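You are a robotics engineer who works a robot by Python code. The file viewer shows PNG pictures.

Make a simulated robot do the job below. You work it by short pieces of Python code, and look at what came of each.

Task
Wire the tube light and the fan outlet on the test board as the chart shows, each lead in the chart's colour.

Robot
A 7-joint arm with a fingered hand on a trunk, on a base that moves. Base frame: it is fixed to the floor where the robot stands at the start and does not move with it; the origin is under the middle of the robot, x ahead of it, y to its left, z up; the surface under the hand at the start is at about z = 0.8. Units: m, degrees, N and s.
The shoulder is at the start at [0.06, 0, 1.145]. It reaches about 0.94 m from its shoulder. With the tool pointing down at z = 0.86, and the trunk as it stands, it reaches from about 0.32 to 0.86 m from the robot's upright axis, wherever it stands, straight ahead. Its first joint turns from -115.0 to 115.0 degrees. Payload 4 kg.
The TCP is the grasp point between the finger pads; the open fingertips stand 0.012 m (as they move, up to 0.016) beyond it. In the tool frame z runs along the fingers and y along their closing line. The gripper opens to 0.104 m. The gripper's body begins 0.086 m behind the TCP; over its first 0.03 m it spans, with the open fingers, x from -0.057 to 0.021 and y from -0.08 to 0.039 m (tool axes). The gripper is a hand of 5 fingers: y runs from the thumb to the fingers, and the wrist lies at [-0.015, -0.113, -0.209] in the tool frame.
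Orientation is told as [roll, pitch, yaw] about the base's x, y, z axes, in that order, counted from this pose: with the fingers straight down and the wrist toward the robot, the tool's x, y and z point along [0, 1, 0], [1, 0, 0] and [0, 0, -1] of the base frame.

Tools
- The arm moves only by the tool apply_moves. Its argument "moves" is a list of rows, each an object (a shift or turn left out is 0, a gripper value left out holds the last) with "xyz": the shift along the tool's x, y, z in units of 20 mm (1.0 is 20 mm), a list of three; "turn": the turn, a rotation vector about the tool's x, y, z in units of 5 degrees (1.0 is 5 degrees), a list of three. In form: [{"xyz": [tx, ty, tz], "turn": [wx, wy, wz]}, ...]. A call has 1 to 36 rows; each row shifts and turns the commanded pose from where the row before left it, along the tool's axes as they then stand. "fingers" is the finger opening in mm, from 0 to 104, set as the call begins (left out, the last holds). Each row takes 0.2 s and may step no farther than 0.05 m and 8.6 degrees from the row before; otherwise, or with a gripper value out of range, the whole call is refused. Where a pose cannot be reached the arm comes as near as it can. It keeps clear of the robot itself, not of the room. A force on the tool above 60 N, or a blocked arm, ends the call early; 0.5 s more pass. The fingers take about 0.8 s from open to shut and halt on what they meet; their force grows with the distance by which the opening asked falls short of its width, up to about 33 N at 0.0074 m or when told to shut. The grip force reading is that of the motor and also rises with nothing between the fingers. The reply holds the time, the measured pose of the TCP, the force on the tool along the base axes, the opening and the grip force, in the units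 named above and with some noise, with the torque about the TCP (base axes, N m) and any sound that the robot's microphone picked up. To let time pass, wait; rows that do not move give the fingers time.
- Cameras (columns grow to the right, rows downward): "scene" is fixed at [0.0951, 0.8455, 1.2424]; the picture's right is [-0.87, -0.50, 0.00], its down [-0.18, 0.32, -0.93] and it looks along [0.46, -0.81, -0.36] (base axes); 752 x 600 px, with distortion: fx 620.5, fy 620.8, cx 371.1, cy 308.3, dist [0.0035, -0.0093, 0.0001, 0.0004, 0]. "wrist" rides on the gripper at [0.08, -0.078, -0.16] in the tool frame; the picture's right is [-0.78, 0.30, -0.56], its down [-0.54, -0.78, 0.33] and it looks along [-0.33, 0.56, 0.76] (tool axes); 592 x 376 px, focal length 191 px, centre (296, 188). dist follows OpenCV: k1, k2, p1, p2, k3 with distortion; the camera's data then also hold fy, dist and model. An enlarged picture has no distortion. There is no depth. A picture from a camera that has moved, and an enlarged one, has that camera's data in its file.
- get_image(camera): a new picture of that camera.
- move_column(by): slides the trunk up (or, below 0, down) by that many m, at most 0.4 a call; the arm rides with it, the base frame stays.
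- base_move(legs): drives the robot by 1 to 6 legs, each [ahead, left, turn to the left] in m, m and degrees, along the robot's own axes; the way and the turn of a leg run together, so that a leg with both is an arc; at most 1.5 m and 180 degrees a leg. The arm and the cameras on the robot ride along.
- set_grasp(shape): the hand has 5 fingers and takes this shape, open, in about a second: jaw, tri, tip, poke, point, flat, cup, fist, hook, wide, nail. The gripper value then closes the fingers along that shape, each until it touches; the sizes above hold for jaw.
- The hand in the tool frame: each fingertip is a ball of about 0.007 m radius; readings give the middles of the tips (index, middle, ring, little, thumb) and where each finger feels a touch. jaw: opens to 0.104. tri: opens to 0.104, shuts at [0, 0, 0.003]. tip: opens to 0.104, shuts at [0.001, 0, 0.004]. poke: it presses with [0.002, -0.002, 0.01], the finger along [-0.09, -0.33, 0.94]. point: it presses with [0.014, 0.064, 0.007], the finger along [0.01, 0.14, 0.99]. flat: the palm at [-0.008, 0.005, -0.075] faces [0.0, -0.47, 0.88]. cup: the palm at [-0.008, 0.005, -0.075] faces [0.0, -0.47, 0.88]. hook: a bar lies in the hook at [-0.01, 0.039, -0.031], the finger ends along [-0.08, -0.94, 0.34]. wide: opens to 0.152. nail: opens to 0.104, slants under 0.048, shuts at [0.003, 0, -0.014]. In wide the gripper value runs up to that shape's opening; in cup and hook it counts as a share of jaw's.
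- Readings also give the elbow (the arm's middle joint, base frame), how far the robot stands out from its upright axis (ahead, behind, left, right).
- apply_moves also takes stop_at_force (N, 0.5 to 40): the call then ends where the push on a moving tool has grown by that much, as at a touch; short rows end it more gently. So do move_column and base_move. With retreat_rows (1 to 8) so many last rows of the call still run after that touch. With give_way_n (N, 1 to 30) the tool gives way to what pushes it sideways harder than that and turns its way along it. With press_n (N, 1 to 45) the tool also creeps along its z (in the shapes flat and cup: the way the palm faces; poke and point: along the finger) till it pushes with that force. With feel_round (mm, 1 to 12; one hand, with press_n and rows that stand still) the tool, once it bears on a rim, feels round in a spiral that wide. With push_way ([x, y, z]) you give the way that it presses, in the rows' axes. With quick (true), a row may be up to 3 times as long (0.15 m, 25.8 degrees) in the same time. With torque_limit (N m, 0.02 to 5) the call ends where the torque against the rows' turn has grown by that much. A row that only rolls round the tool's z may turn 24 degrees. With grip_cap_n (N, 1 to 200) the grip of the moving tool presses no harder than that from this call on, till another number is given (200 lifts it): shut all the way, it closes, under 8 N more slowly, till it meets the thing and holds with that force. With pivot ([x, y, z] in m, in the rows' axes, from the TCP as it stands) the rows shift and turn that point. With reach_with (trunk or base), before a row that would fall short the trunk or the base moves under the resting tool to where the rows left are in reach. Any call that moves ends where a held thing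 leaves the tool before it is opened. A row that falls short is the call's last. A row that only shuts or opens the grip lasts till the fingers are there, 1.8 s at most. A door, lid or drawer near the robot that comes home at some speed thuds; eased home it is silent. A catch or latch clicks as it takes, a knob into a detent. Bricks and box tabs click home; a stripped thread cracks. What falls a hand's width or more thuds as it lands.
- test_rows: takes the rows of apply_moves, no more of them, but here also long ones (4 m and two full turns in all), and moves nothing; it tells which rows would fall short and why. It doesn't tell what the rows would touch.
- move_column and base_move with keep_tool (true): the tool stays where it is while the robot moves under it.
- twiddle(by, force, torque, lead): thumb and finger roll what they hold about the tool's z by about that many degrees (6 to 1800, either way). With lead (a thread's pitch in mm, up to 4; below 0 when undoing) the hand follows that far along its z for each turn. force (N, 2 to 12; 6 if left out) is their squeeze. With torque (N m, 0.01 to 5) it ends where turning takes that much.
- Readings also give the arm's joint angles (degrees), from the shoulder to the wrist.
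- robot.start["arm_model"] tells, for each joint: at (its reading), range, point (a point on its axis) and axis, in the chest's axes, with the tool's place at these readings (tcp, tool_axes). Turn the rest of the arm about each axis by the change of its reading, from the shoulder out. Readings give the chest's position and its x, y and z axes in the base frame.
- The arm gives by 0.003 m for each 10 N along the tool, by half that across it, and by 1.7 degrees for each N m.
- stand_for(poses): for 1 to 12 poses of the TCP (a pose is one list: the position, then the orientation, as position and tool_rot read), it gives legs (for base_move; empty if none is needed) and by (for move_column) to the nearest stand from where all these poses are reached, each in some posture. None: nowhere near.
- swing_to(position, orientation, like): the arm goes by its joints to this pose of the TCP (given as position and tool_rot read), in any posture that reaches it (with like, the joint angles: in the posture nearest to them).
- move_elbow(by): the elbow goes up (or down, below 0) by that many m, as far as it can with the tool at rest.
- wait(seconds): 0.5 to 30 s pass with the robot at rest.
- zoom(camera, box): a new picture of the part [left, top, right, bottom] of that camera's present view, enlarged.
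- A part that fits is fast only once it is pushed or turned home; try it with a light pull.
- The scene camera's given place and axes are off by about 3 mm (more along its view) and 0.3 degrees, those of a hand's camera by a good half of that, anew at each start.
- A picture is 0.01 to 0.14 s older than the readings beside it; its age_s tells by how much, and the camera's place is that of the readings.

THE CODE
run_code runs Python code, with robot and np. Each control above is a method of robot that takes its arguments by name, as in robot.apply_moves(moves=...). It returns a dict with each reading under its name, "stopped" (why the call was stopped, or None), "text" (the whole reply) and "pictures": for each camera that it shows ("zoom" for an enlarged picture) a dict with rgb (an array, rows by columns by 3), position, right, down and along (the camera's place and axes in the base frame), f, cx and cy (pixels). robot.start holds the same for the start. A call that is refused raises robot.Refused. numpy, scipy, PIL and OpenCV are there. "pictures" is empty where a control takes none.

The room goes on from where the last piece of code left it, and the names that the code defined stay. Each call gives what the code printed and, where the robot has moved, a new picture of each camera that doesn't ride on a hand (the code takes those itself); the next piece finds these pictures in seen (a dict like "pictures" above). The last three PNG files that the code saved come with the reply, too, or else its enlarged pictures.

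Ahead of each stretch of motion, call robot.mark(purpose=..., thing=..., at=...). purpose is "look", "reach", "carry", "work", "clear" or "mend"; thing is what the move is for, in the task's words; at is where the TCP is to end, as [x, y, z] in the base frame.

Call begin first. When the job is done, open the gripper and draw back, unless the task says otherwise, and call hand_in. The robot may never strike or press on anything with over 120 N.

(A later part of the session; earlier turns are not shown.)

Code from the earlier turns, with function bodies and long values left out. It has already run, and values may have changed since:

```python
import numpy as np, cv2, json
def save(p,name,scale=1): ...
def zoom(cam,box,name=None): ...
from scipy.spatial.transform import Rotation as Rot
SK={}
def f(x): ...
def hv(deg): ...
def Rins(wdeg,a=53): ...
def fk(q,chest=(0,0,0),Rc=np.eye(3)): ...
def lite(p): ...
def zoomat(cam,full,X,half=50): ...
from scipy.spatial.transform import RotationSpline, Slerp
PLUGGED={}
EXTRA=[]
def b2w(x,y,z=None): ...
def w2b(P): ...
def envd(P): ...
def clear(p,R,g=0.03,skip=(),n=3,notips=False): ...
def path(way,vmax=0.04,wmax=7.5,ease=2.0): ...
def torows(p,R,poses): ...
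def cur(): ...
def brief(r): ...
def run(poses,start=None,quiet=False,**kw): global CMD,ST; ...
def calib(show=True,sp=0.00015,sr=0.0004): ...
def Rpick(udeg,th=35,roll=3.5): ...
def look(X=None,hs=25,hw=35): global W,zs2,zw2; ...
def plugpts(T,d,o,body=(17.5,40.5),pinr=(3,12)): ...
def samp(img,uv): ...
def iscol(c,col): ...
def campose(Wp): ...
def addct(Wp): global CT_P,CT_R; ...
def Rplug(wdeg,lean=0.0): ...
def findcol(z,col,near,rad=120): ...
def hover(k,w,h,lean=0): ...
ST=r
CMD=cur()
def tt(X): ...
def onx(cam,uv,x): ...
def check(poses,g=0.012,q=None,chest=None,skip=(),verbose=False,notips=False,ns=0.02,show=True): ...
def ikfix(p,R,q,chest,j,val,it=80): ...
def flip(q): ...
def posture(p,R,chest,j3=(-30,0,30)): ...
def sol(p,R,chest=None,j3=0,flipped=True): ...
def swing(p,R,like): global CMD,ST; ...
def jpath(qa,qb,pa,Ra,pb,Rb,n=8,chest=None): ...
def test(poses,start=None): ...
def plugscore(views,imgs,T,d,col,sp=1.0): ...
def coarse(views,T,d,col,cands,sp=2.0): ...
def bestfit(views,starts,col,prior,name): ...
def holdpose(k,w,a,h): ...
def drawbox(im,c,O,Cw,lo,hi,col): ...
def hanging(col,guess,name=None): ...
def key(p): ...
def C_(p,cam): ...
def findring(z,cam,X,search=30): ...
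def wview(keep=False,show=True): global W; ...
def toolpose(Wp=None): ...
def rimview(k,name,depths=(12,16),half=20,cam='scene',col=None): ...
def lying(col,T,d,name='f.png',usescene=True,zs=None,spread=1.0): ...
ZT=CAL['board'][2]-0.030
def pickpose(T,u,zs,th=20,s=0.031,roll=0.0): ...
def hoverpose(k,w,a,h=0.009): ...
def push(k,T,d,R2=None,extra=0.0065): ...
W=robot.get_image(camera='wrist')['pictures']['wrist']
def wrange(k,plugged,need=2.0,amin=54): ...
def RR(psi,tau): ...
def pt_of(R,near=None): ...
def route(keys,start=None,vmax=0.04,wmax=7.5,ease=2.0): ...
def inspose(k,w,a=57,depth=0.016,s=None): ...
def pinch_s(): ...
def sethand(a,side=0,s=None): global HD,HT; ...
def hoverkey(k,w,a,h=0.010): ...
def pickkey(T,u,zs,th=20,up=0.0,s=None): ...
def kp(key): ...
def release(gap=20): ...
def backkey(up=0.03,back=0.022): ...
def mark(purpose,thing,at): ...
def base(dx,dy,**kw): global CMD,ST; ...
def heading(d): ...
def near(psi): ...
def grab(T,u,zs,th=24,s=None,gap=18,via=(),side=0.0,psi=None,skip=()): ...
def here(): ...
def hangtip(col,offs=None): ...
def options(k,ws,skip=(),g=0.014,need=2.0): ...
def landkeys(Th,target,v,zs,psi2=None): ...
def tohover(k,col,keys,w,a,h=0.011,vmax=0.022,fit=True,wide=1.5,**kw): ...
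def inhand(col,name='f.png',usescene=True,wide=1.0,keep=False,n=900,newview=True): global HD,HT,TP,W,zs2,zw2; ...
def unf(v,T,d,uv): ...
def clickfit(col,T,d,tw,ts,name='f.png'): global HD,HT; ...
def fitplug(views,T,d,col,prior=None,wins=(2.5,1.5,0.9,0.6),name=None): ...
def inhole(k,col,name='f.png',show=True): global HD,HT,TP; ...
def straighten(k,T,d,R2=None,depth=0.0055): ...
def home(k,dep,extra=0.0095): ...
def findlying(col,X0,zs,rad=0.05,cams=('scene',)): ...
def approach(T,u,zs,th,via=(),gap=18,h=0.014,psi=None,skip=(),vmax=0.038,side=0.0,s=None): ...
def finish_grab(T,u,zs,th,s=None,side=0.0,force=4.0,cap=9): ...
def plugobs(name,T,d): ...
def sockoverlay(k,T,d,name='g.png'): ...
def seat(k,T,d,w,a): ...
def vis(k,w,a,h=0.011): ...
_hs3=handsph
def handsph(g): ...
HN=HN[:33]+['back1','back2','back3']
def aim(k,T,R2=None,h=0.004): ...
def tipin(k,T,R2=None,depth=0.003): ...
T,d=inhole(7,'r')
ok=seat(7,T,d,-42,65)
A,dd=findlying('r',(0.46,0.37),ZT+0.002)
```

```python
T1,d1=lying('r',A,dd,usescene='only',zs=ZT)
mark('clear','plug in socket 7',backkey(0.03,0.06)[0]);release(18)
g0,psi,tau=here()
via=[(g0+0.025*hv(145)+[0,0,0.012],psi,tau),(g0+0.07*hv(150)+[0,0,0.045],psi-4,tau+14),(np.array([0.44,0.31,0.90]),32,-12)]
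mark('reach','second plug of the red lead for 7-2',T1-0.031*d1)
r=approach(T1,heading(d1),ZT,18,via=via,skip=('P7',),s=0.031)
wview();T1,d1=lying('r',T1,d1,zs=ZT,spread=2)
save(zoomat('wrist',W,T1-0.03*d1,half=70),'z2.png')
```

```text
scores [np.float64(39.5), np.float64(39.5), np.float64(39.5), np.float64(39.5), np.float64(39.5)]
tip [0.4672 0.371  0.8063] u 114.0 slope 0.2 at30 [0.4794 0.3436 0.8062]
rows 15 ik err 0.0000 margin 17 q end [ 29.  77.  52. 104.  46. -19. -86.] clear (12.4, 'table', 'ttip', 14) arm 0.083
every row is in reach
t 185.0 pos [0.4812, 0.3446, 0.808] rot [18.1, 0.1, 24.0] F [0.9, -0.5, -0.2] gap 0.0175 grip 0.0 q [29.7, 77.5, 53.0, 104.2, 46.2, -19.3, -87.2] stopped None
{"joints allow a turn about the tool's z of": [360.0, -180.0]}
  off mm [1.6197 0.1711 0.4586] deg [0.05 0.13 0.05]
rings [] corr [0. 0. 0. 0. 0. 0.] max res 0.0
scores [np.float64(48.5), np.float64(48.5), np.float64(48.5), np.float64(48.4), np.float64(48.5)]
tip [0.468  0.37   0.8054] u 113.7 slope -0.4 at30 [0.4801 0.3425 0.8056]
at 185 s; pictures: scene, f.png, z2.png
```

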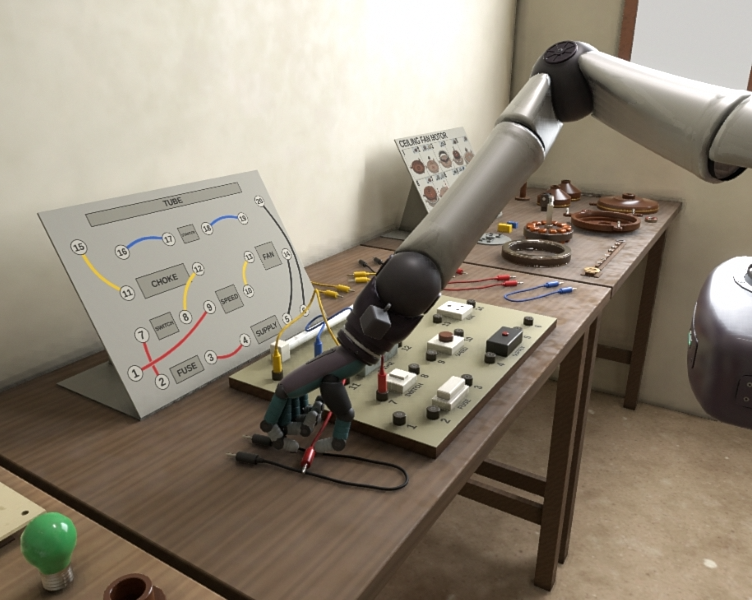

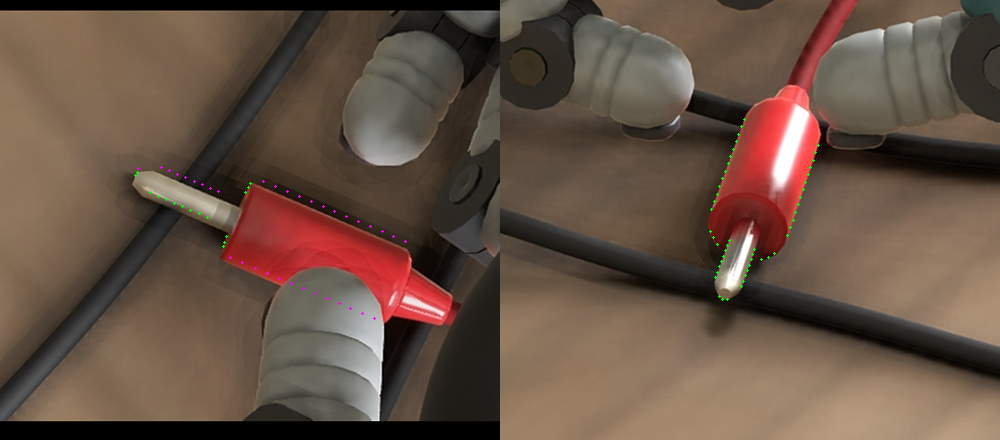

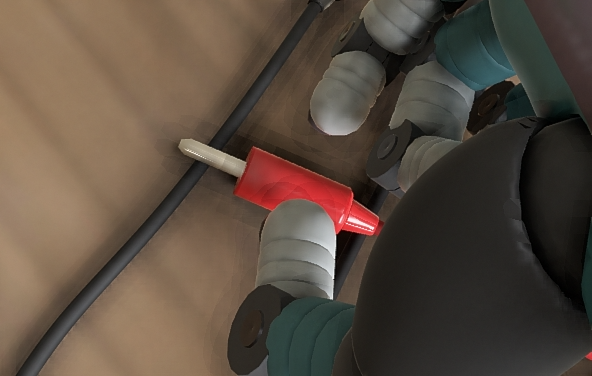

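```python
import inspect
print(T1,d1,heading(d1)); print(here())
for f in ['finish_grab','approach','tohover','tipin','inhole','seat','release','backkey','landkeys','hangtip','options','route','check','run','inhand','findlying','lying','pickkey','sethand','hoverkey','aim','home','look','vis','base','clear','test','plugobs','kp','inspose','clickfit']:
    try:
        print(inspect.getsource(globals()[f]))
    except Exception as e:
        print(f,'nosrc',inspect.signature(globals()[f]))
p=robot.get_image(camera='scene')['pictures']['scene']; save(p['rgb'],'s.png') if False else None
from PIL import Image
Image.fromarray(p['rgb']).resize((1504,1200)).save('s.png')
```

```text
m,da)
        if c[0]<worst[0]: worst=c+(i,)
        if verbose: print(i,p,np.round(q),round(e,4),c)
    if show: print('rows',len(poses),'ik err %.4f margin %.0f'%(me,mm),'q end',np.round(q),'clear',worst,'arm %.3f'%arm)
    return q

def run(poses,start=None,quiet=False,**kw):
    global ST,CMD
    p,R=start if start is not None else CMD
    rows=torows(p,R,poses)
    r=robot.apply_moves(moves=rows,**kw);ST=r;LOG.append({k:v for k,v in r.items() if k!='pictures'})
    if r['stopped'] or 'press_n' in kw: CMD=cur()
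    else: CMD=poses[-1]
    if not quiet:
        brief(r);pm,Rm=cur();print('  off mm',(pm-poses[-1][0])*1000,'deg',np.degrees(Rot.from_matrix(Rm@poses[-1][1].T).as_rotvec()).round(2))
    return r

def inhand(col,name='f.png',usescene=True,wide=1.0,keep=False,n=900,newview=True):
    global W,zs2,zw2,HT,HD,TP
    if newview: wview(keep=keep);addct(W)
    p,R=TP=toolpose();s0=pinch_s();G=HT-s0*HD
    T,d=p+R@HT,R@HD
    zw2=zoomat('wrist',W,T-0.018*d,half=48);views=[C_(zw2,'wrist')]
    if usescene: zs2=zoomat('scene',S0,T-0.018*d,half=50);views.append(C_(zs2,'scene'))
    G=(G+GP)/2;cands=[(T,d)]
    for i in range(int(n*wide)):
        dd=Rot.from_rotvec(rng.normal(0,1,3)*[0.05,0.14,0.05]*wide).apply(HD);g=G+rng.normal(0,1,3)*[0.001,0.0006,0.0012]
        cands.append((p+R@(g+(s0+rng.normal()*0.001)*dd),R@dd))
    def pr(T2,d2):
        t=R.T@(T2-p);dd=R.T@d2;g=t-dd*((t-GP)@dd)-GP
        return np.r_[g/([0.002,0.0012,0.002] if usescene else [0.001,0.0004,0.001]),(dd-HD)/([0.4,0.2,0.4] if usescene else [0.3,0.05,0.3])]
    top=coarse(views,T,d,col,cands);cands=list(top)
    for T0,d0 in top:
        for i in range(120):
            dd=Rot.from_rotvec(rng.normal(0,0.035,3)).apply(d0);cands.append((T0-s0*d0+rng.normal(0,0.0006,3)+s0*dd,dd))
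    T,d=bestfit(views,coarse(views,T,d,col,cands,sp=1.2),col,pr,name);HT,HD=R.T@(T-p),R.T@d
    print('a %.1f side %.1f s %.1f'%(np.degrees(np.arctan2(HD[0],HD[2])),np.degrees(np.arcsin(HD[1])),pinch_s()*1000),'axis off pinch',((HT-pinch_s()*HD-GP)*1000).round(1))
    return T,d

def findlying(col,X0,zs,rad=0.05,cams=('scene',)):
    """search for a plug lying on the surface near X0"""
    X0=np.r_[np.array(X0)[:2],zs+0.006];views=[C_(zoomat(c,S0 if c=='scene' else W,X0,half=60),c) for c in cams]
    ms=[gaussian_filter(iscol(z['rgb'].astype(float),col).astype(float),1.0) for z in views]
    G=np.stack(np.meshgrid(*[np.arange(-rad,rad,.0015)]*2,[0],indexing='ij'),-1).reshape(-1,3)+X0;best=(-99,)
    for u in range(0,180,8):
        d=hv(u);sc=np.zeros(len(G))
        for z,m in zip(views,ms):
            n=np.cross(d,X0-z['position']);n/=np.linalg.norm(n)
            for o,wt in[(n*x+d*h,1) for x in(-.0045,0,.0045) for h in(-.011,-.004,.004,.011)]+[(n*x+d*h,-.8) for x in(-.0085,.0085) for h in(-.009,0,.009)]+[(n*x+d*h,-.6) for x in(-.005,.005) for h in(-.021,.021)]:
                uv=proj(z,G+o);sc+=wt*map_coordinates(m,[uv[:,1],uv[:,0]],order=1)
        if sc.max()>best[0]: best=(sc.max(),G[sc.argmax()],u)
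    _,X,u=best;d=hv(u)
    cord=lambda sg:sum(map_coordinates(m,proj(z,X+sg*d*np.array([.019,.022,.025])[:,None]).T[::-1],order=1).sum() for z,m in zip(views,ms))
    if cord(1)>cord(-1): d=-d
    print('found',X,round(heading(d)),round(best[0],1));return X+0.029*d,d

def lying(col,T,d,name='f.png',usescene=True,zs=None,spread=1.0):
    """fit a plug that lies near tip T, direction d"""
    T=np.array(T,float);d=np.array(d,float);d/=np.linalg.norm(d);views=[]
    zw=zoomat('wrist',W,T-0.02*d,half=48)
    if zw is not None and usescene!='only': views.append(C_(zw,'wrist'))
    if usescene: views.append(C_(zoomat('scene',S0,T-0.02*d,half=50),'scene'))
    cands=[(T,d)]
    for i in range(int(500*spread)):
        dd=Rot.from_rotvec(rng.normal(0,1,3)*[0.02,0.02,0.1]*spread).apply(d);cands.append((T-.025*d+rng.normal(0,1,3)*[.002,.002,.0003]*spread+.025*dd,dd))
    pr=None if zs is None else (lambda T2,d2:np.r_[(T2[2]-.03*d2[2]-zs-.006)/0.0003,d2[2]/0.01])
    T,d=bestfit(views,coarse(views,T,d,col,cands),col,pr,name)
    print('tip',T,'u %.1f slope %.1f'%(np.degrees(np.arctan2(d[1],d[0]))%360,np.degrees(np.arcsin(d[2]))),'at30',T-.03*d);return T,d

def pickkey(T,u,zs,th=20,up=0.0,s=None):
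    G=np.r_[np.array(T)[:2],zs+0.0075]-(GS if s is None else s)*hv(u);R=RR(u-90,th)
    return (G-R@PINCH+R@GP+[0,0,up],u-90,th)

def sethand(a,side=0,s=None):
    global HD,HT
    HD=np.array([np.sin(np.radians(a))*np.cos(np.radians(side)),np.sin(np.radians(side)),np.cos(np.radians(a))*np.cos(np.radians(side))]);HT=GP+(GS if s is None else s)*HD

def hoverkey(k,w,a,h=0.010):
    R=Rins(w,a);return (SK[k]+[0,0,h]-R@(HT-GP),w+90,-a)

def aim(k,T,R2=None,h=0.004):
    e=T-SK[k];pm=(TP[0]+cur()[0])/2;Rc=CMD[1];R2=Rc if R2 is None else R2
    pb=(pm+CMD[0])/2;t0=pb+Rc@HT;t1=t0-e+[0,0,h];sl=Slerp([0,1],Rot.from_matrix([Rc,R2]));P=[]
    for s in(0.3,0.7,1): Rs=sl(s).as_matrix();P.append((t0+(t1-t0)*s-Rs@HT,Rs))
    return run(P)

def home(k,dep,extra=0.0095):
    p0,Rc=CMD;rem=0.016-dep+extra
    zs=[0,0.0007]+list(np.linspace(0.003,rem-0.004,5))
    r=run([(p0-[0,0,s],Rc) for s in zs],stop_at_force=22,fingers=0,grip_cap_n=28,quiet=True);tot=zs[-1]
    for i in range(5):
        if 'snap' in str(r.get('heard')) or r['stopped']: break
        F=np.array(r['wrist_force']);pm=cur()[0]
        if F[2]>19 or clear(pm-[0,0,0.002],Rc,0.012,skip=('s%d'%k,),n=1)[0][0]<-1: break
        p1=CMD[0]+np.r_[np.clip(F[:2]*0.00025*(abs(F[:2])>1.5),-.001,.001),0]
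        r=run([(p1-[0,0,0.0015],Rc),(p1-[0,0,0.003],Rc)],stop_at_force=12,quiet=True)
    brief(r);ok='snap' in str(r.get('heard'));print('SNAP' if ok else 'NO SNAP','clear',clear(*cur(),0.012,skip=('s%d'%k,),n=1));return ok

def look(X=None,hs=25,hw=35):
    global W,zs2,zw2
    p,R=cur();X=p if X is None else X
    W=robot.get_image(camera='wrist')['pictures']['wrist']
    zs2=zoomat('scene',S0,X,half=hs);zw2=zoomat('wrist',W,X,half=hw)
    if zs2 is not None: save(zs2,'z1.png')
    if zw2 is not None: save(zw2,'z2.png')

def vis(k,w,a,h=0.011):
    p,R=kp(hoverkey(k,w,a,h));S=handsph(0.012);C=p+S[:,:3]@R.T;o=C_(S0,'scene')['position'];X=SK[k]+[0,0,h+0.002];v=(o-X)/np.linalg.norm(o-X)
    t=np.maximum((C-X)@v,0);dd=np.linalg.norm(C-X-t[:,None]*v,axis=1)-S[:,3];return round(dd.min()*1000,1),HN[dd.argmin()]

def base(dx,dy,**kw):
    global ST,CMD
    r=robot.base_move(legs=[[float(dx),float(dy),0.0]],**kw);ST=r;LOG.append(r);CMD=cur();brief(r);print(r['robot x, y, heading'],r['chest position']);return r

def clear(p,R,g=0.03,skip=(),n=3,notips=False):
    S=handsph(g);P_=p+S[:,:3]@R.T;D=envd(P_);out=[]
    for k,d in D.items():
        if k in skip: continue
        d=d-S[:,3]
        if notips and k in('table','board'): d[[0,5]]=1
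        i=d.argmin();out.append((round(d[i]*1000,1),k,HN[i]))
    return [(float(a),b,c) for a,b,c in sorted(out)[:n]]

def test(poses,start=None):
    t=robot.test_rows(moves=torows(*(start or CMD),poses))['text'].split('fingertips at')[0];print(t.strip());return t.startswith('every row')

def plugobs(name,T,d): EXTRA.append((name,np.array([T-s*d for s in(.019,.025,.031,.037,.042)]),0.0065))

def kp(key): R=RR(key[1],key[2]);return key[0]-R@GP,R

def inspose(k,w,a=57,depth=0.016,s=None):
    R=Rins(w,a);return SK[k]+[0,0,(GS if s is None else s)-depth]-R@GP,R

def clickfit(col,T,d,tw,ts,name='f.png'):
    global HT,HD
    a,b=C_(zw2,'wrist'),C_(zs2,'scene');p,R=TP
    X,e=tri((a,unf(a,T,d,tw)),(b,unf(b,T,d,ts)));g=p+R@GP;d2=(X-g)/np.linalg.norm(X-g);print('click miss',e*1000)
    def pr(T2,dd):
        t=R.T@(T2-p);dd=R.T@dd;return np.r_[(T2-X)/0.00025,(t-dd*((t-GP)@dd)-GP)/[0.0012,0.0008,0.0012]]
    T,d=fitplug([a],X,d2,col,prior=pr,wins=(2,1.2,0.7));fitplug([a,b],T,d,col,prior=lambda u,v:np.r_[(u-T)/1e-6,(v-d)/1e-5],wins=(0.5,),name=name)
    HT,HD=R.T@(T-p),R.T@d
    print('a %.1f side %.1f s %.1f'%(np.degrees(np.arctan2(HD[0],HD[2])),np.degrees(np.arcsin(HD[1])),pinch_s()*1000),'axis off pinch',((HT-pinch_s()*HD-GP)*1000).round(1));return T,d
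at 185 s; pictures: s.png
```

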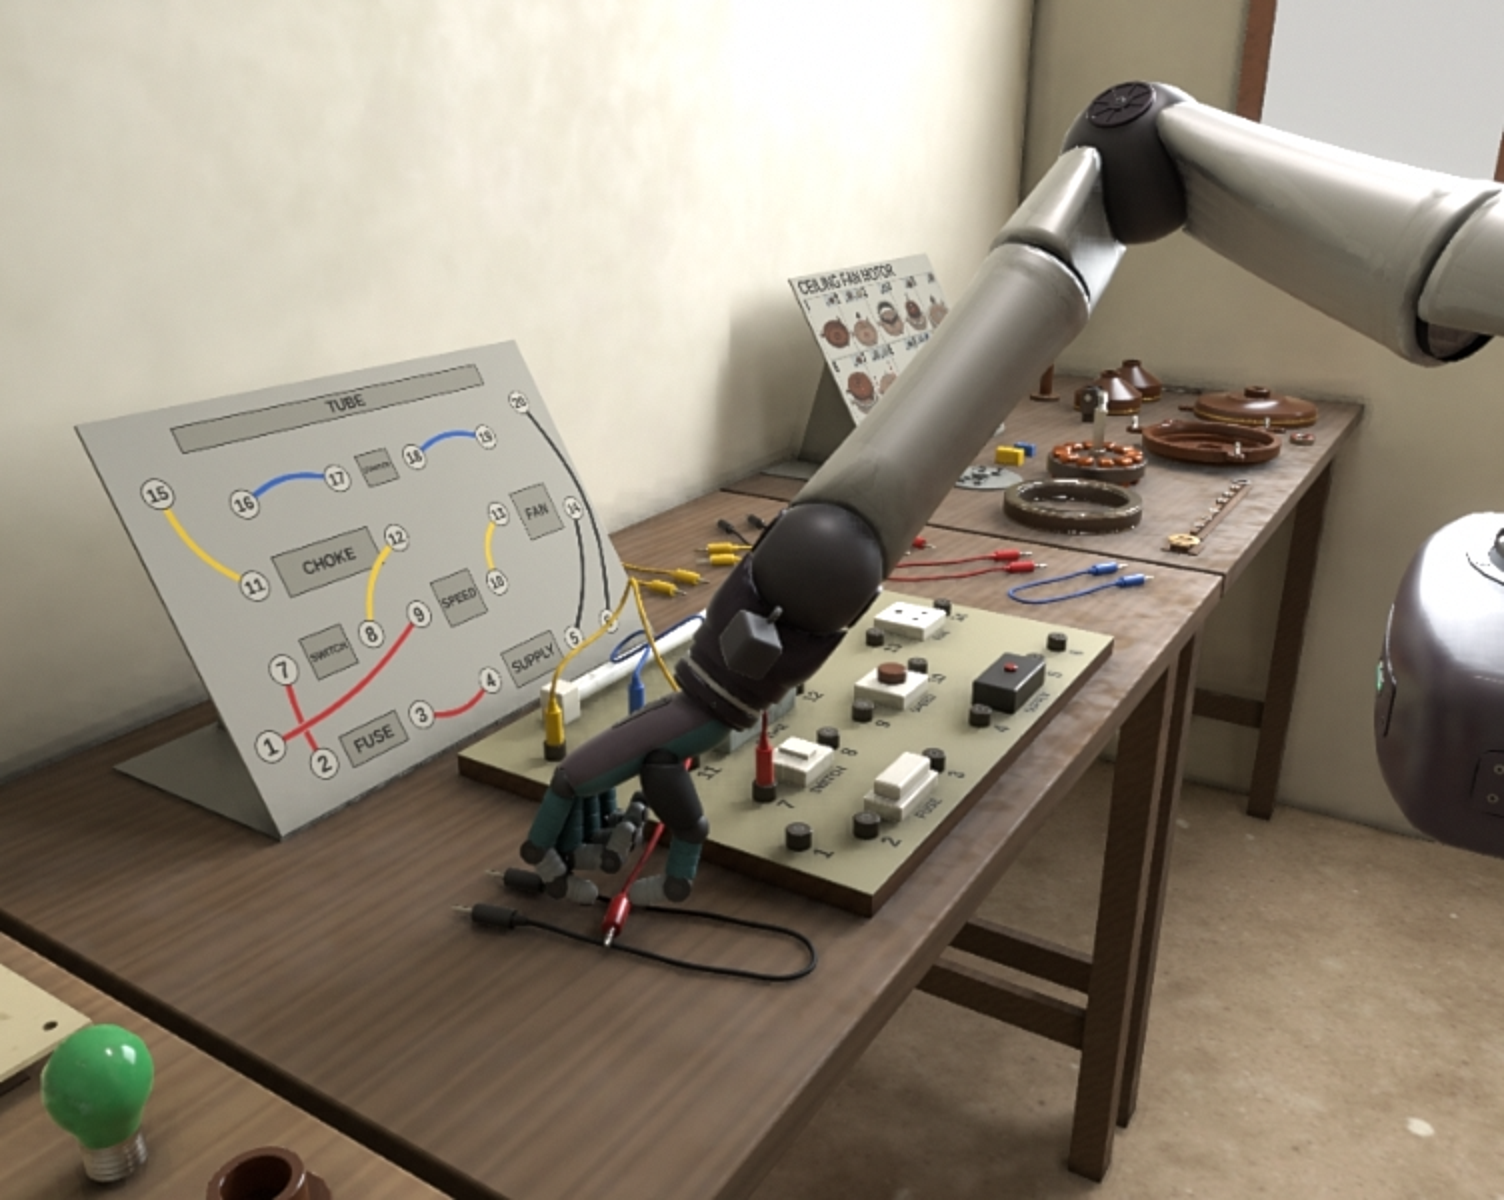

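```python
print(T1,d1,heading(d1)); print(here())
```

```text
[0.468  0.37   0.8054] [-0.402   0.9156 -0.0068] 113.7033960364926
(array([0.4794, 0.3418, 0.8178]), np.float64(23.953274891512777), np.float64(17.999999999999996))
at 185 s; pictures: none, as the robot has not moved
```

```python
mark('reach','red lead, second plug',kp(pickkey(T1,heading(d1),ZT,18,s=0.031))[0])
ok=finish_grab(T1,heading(d1),ZT,18,s=0.031);print(ok)
look(hs=45,hw=60)
print(PLUGGED,[e[0] for e in EXTRA])
o=options(2,[-130,-115,-100,-60,-42,-30])
for w in[-130,-115,-60,-42,-35]: print(w,vis(2,w,66))
```

```text
pads over surface 7.0 mm None [[-0.003, 0.0169, -0.0076], None, None, None, [-0.0021, -0.0177, -0.0067]]
gap 0.0076 grip 4.2 F [-1.0, 0.2, 2.5] touch [[0.0017, 0.007, -0.0117], None, None, None, [0.0014, -0.0064, -0.0158]]
True
{17: 'b', 16: 'b', 15: 'y', 11: 'y', 7: 'r'} ['kL0', 'kL1', 'yarch']
2 w -130 final a 68 (2.9, 'P7', 'iprox') tip-in a 73 (3.0, 'P7', 'iprox')
2 w -115 final a 68 (3.4, 'table', 'cam') tip-in a 73 (4.8, 'table', 'cam')
2 w -100 final a 68 (3.4, 'table', 'cam') tip-in a 73 (4.8, 'table', 'cam')
2 w -60 final a 62 (2.0, 's1', 'idip') tip-in a 78 (17.1, 'fuse', 'ttip')
2 w -42 final a 64 (2.0, 's1', 'idip') tip-in a 78 (12.7, 'fuse', 'tip')
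2 w -30 final a None (-0.7, 'fuse', 'tip') tip-in a 78 (9.2, 'fuse', 'tip')
-130 (np.float64(4.7), 'tprox')
-115 (np.float64(2.2), 'tmcp')
-60 (np.float64(-1.8), 'back2')
-42 (np.float64(0.3), 'back1')
-35 (np.float64(-2.2), 'imcp')
at 188 s; pictures: scene, z1.png, z2.png
```

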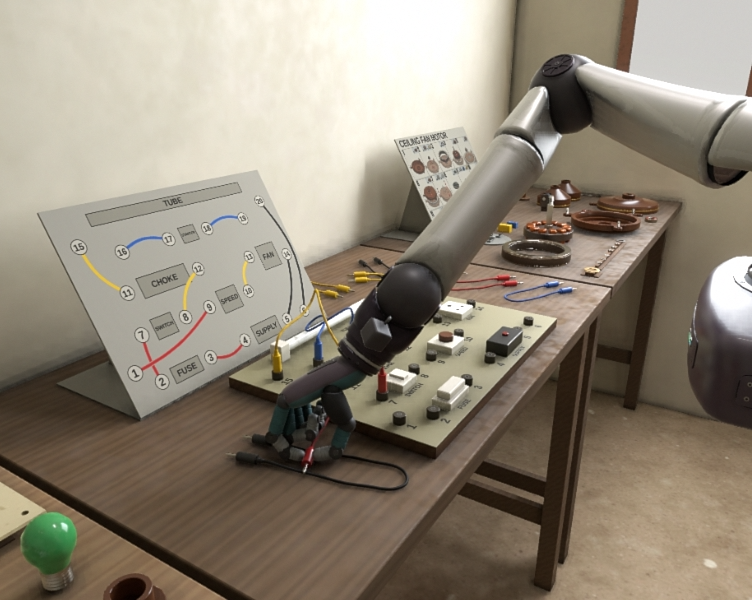

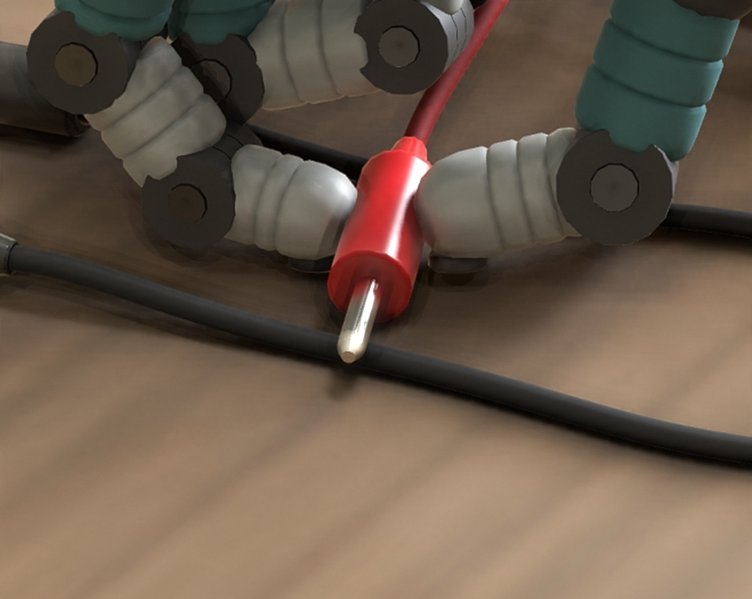

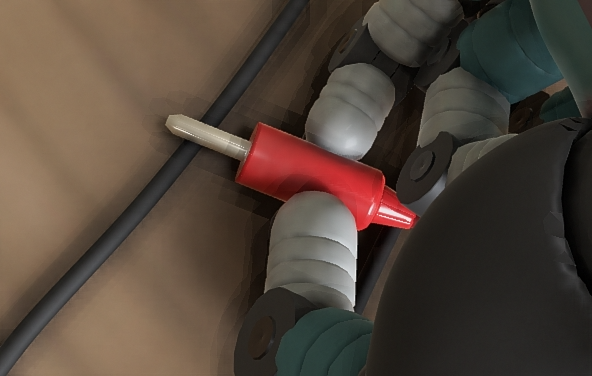

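```python
g0,psi0,tau0=here()
for w,a in[(-42,64),(-115,68),(-125,68)]:
    hk=hoverkey(2,w,a,0.011)
    keys=[(g0+[0,0,.03],psi0,tau0),(np.array([0.445,0.31,0.905]),(psi0+hk[1])/2,-22)]
    pre=(hk[0]+[0,0,0.028],hk[1],hk[2]+5)
    poses=route(keys+[pre,hk],vmax=0.022,ease=2.5);q=check(poses,ns=0);test(poses)
    print(fk(q,np.array(ST['chest position']))[2].round(3))
    print(vis(2,w,a))
```

```text
rows 17 ik err 0.0001 margin 12 q end [  2.  69.  24. 136.  16. -98. -90.] clear (4.0, 'table', 'ttip', 0) arm 0.075
every row is in reach
[[0.013 0.138 1.046]
 [0.013 0.138 1.146]
 [0.111 0.134 1.182]
 [0.34  0.125 1.269]
 [0.29  0.159 1.174]
 [0.184 0.23  0.973]
 [0.25  0.227 0.949]]
(np.float64(2.5), 'back1')
rows 19 ik err 0.0001 margin 8 q end [ -11.   74.   35.   95.   94. -107.  -87.] clear (3.7, 'table', 'ttip', 0) arm 0.074
every row is in reach
[[0.013 0.138 1.046]
 [0.013 0.138 1.146]
 [0.111 0.157 1.175]
 [0.342 0.202 1.244]
 [0.346 0.268 1.154]
 [0.354 0.408 0.961]
 [0.37  0.343 0.94 ]]
(np.float64(1.6), 'tmcp')
rows 19 ik err 0.0001 margin 4 q end [  -9.   76.   36.   89.   99. -111.  -87.] clear (3.9, 'table', 'ttip', 0) arm 0.075
every row is in reach
[[0.013 0.138 1.046]
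 [0.013 0.138 1.146]
 [0.113 0.154 1.171]
 [0.347 0.192 1.232]
 [0.361 0.261 1.145]
 [0.39  0.409 0.961]
 [0.394 0.343 0.94 ]]
(np.float64(3.1), 'tprox')
at 188 s; pictures: scene
```

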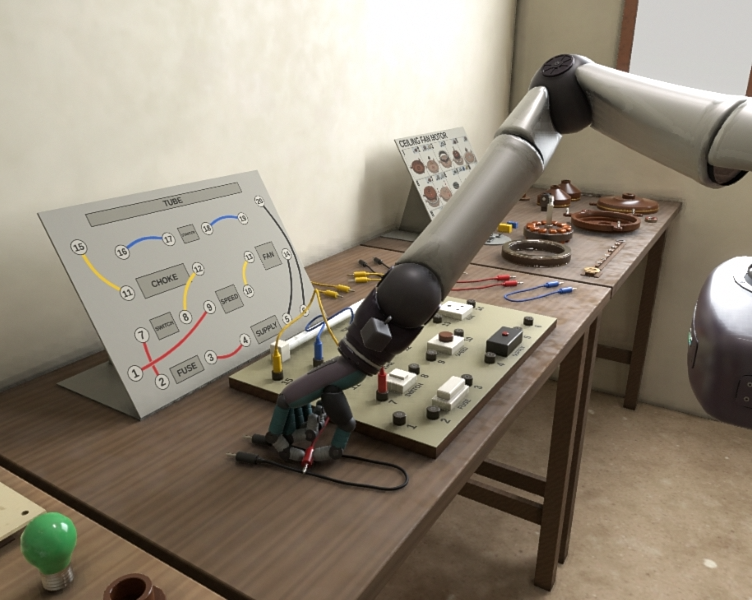

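```python
w,a=-44,64
hk=hoverkey(2,w,a,0.011);mark('carry','red lead, plug for socket 2',kp(hk)[0])
keys=[(g0+[0,0,.03],psi0,tau0),(np.array([0.435,0.305,0.905]),(psi0+hk[1])/2,-22)]
T,d=tohover(2,'r',keys,w,a,grip_cap_n=11)
```

```text
rows 17 ik err 0.0001 margin 12 q end [  1.  69.  24. 136.  19. -98. -89.] clear (3.8, 'table', 'ttip', 0) arm 0.075
every row is in reach
t 192.2 pos [0.3941, 0.1916, 0.8677] rot [-64.0, 0.1, 46.2] F [0.0, 0.1, 0.3] gap 0.0054 grip 4.8 q [1.9, 69.4, 24.4, 136.0, 17.6, -97.9, -89.4] stopped None
{'touch': [[0.002, 0.0043, -0.0113], None, None, None, [0.0023, -0.0079, -0.0125]], "joints allow a turn about the tool's z of": [20.0, -70.0]}
  off mm [-0.3402 -0.4716 -0.1399] deg [-0.07  0.07  0.2 ]
rings [1, 2] corr [ 0.62  0.36  0.23 -0.2   0.25 -0.07] max res 0.4
scores [np.float64(19.1), np.float64(15.0), np.float64(19.8), np.float64(19.6), np.float64(19.1)]
a 68.5 side 0.1 s 33.1 axis off pinch [ 0.3 -0.2 -0.7]
tip-socket [ 1.4793 -2.305   8.2217] [-0.0554  0.0556 -0.9969]
at 192 s; pictures: scene, f.png
```

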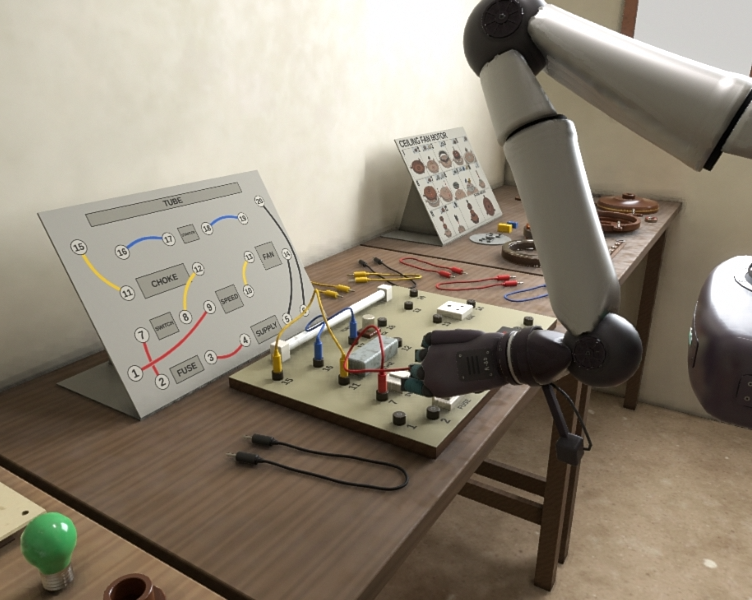

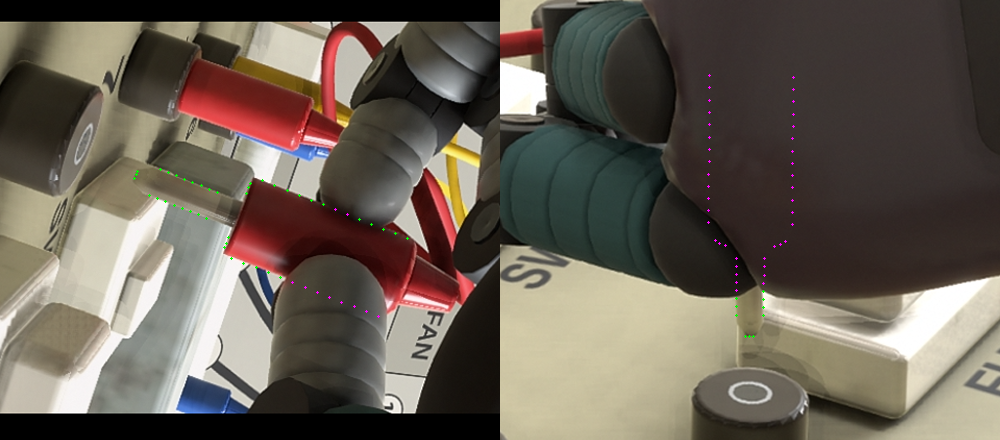

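```python
mark('work','red plug into socket 2',inspose(2,w,a,s=pinch_s())[0])
r=tipin(2,T)
T,d=inhole(2,'r')
```

```text
t 193.6 pos [0.393, 0.1934, 0.8577] rot [-63.9, 0.0, 46.2] F [-0.2, 0.6, -1.4] gap 0.0054 grip 4.9 q [1.1, 71.6, 23.6, 134.8, 17.2, -98.9, -88.9] stopped None
{'touch': [[0.0024, 0.0037, -0.0109], None, None, None, [0.0033, -0.0066, -0.0122]], "joints allow a turn about the tool's z of": [20.0, -70.0]}
  off mm [ 0.2774 -0.8723  1.2286] deg [0.07 0.07 0.2 ]
depth 1.3 lean [-0.083  0.077] a 70.5 s 32.8
at 194 s; pictures: scene, f.png
```

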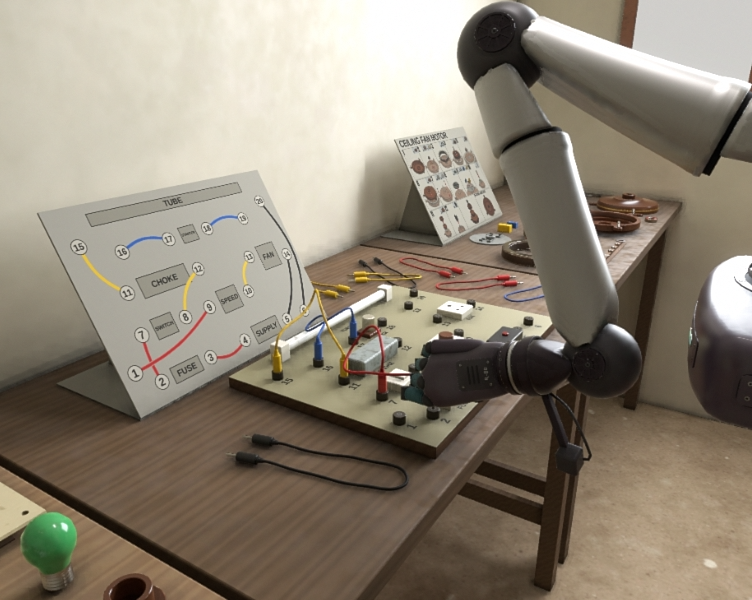

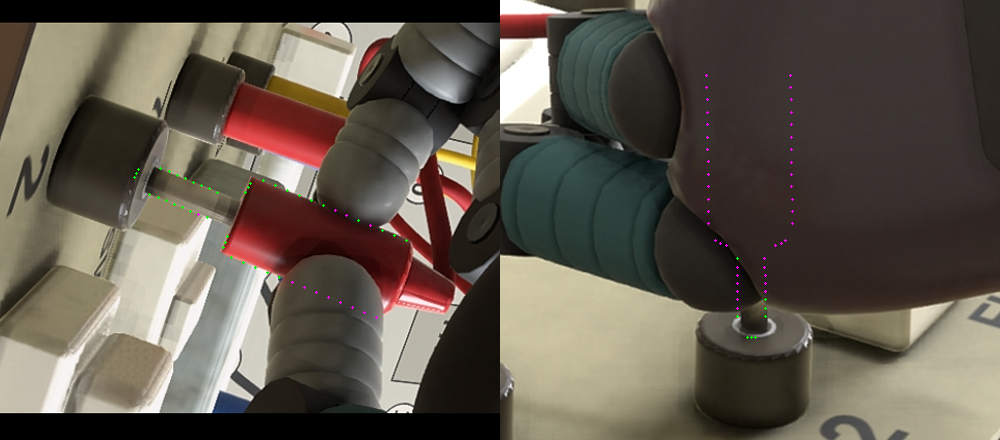

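```python
ok=seat(2,T,d,w,a)
look(SK[2]+[0,0,0.015],hs=35,hw=60)
```

```text
t 196.3 pos [0.3909, 0.1961, 0.8402] rot [-64.0, -0.2, 46.1] F [-1.7, -1.8, 13.6] gap 0.0046 grip 28.1 q [-0.1, 74.9, 22.3, 132.9, 16.4, -100.3, -87.9] stopped None
{'touch': [[0.0024, 0.004, -0.0083], None, None, None, [0.003, -0.007, -0.0097]], "joints allow a turn about the tool's z of": [20.0, -80.0], 'heard': 'snap'}
SNAP clear [(5.1, 'fuse', 'tip')]
at 196 s; pictures: scene, z1.png, z2.png
```

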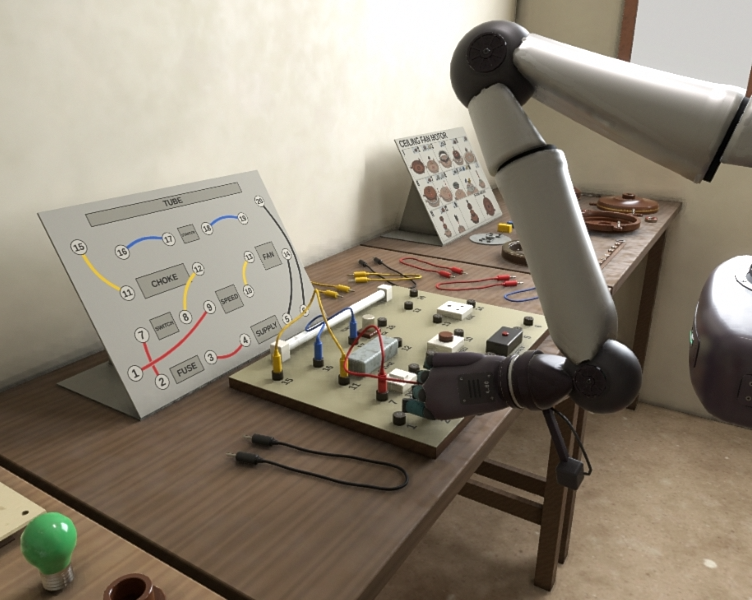

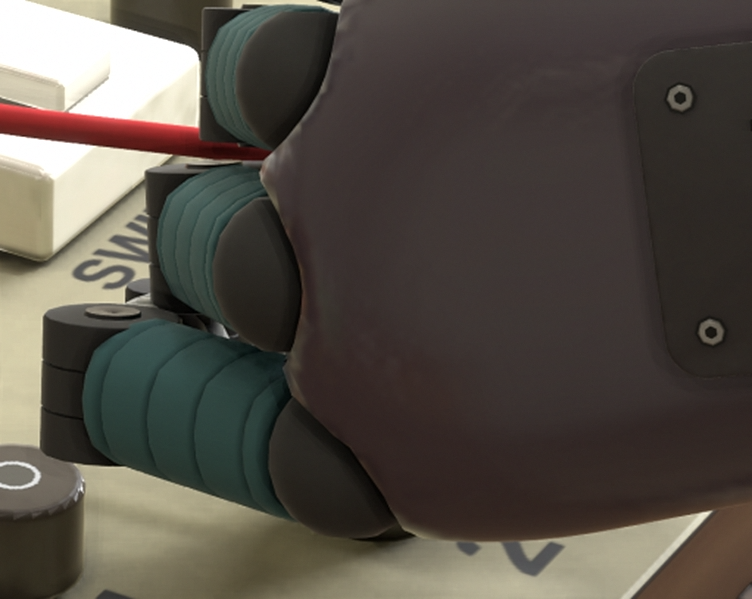

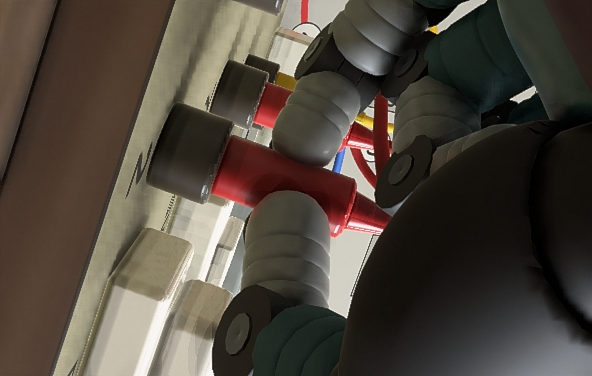

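```python
PLUGGED[2]='r'
z=robot.zoom(camera='scene',box=[330,300,480,420])['pictures']['zoom'];Image.fromarray(z['rgb']).resize((1128,900)).save('a.png')
W=robot.get_image(camera='wrist')['pictures']['wrist'];Image.fromarray(W['rgb']).resize((1480,940),Image.LANCZOS).save('b.png')
print(ST['text'])
```

```text
t: 196.3
position: [0.3909, 0.1961, 0.8402]
tool_rot: [-64.0, -0.2, 46.1]
wrist_force: [-1.7, -1.8, 13.6]
wrist_torque: [0.02, 0.08, -0.02]
finger_gap: 0.0046
grasp_force: 28.1
shape: nail
fingertips: [[0.0036, 0.0092, -0.0138], [-0.0076, -0.0018, -0.0581], [-0.0253, -0.0043, -0.0647], [-0.0371, -0.0054, -0.07], [0.0022, -0.0118, -0.0156]]
touch: [[0.0024, 0.004, -0.0083], -, -, -, [0.003, -0.007, -0.0097]]
joint angles: [-0.1, 74.9, 22.3, 132.9, 16.4, -100.3, -87.9]
elbow: [0.3487, 0.1421, 1.2369]
joints allow a turn about the tool's z of: [20.0, -80.0]
trunk travel left (down, up): [-0.726, 0.264]
robot x, y, heading: [-0.0485, 0.1389, 0.1]
stands out: [0.471, 0.276, 0.276, 0.276]
chest position: [-0.0482, 0.1409, 1.1472]
chest axes: [[1.0, 0.0, -0.0005], [0.0, 1.0, -0.0007], [0.0005, 0.0007, 1.0]]
heard: snap
at 196 s; pictures: a.png, b.png
```

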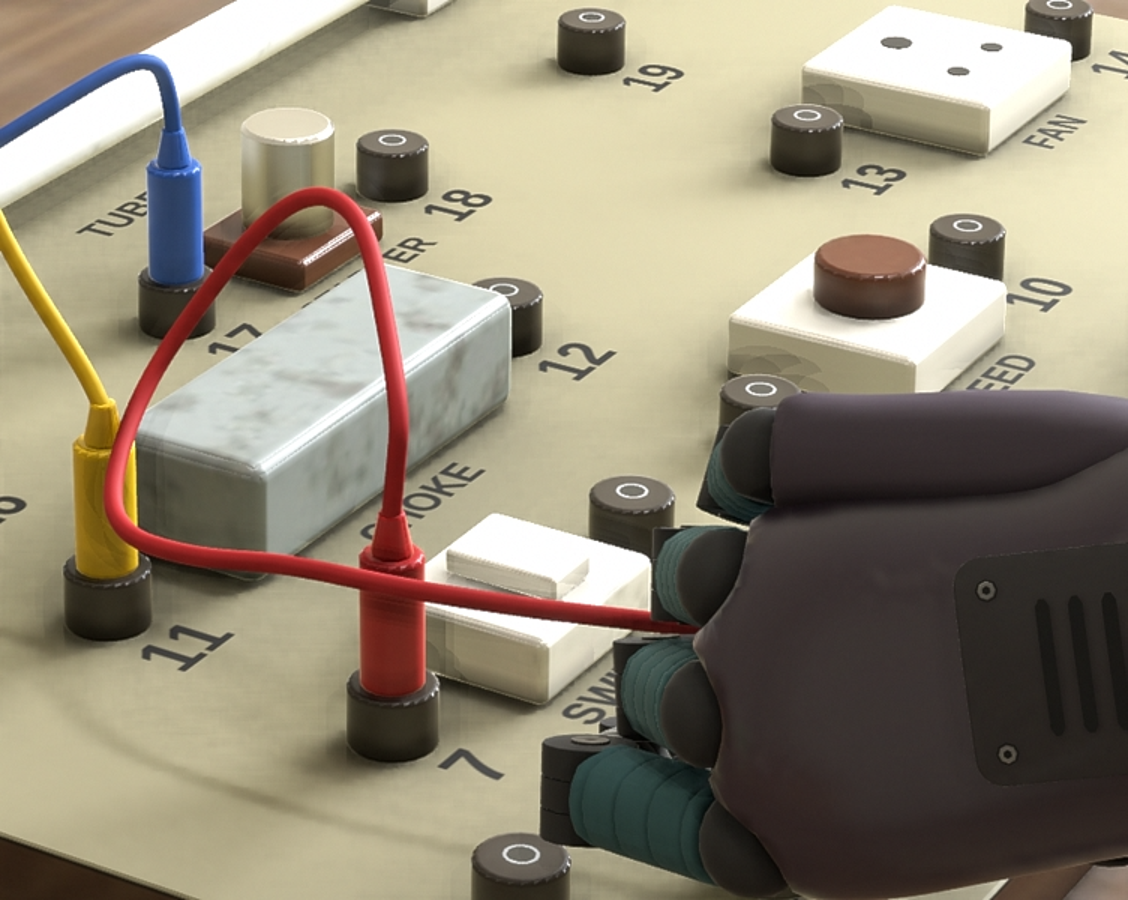

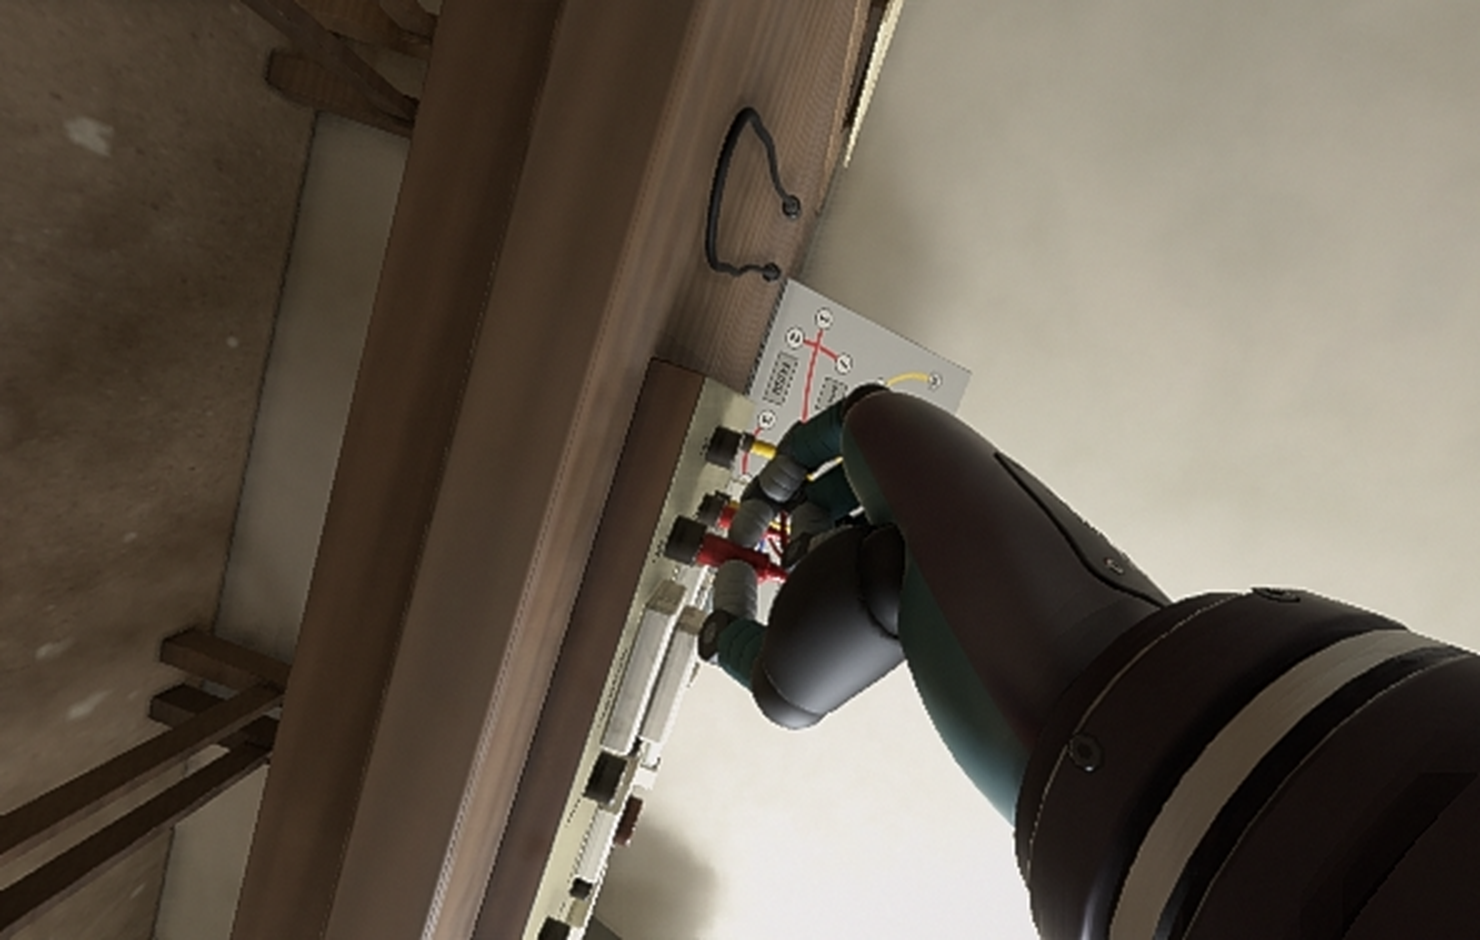

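```python
za=robot.zoom(camera='scene',box=[340,240,460,300])['pictures']['zoom'];zb=robot.zoom(camera='scene',box=[440,255,560,315])['pictures']['zoom']
print(za['rgb'].shape)
Image.fromarray(za['rgb']).resize((1504,int(1504*za['rgb'].shape[0]/za['rgb'].shape[1])),Image.LANCZOS).save('a.png')
Image.fromarray(zb['rgb']).resize((1504,int(1504*zb['rgb'].shape[0]/zb['rgb'].shape[1])),Image.LANCZOS).save('b.png')
```

```text
(599, 752, 3)
at 196 s; pictures: a.png, b.png
```

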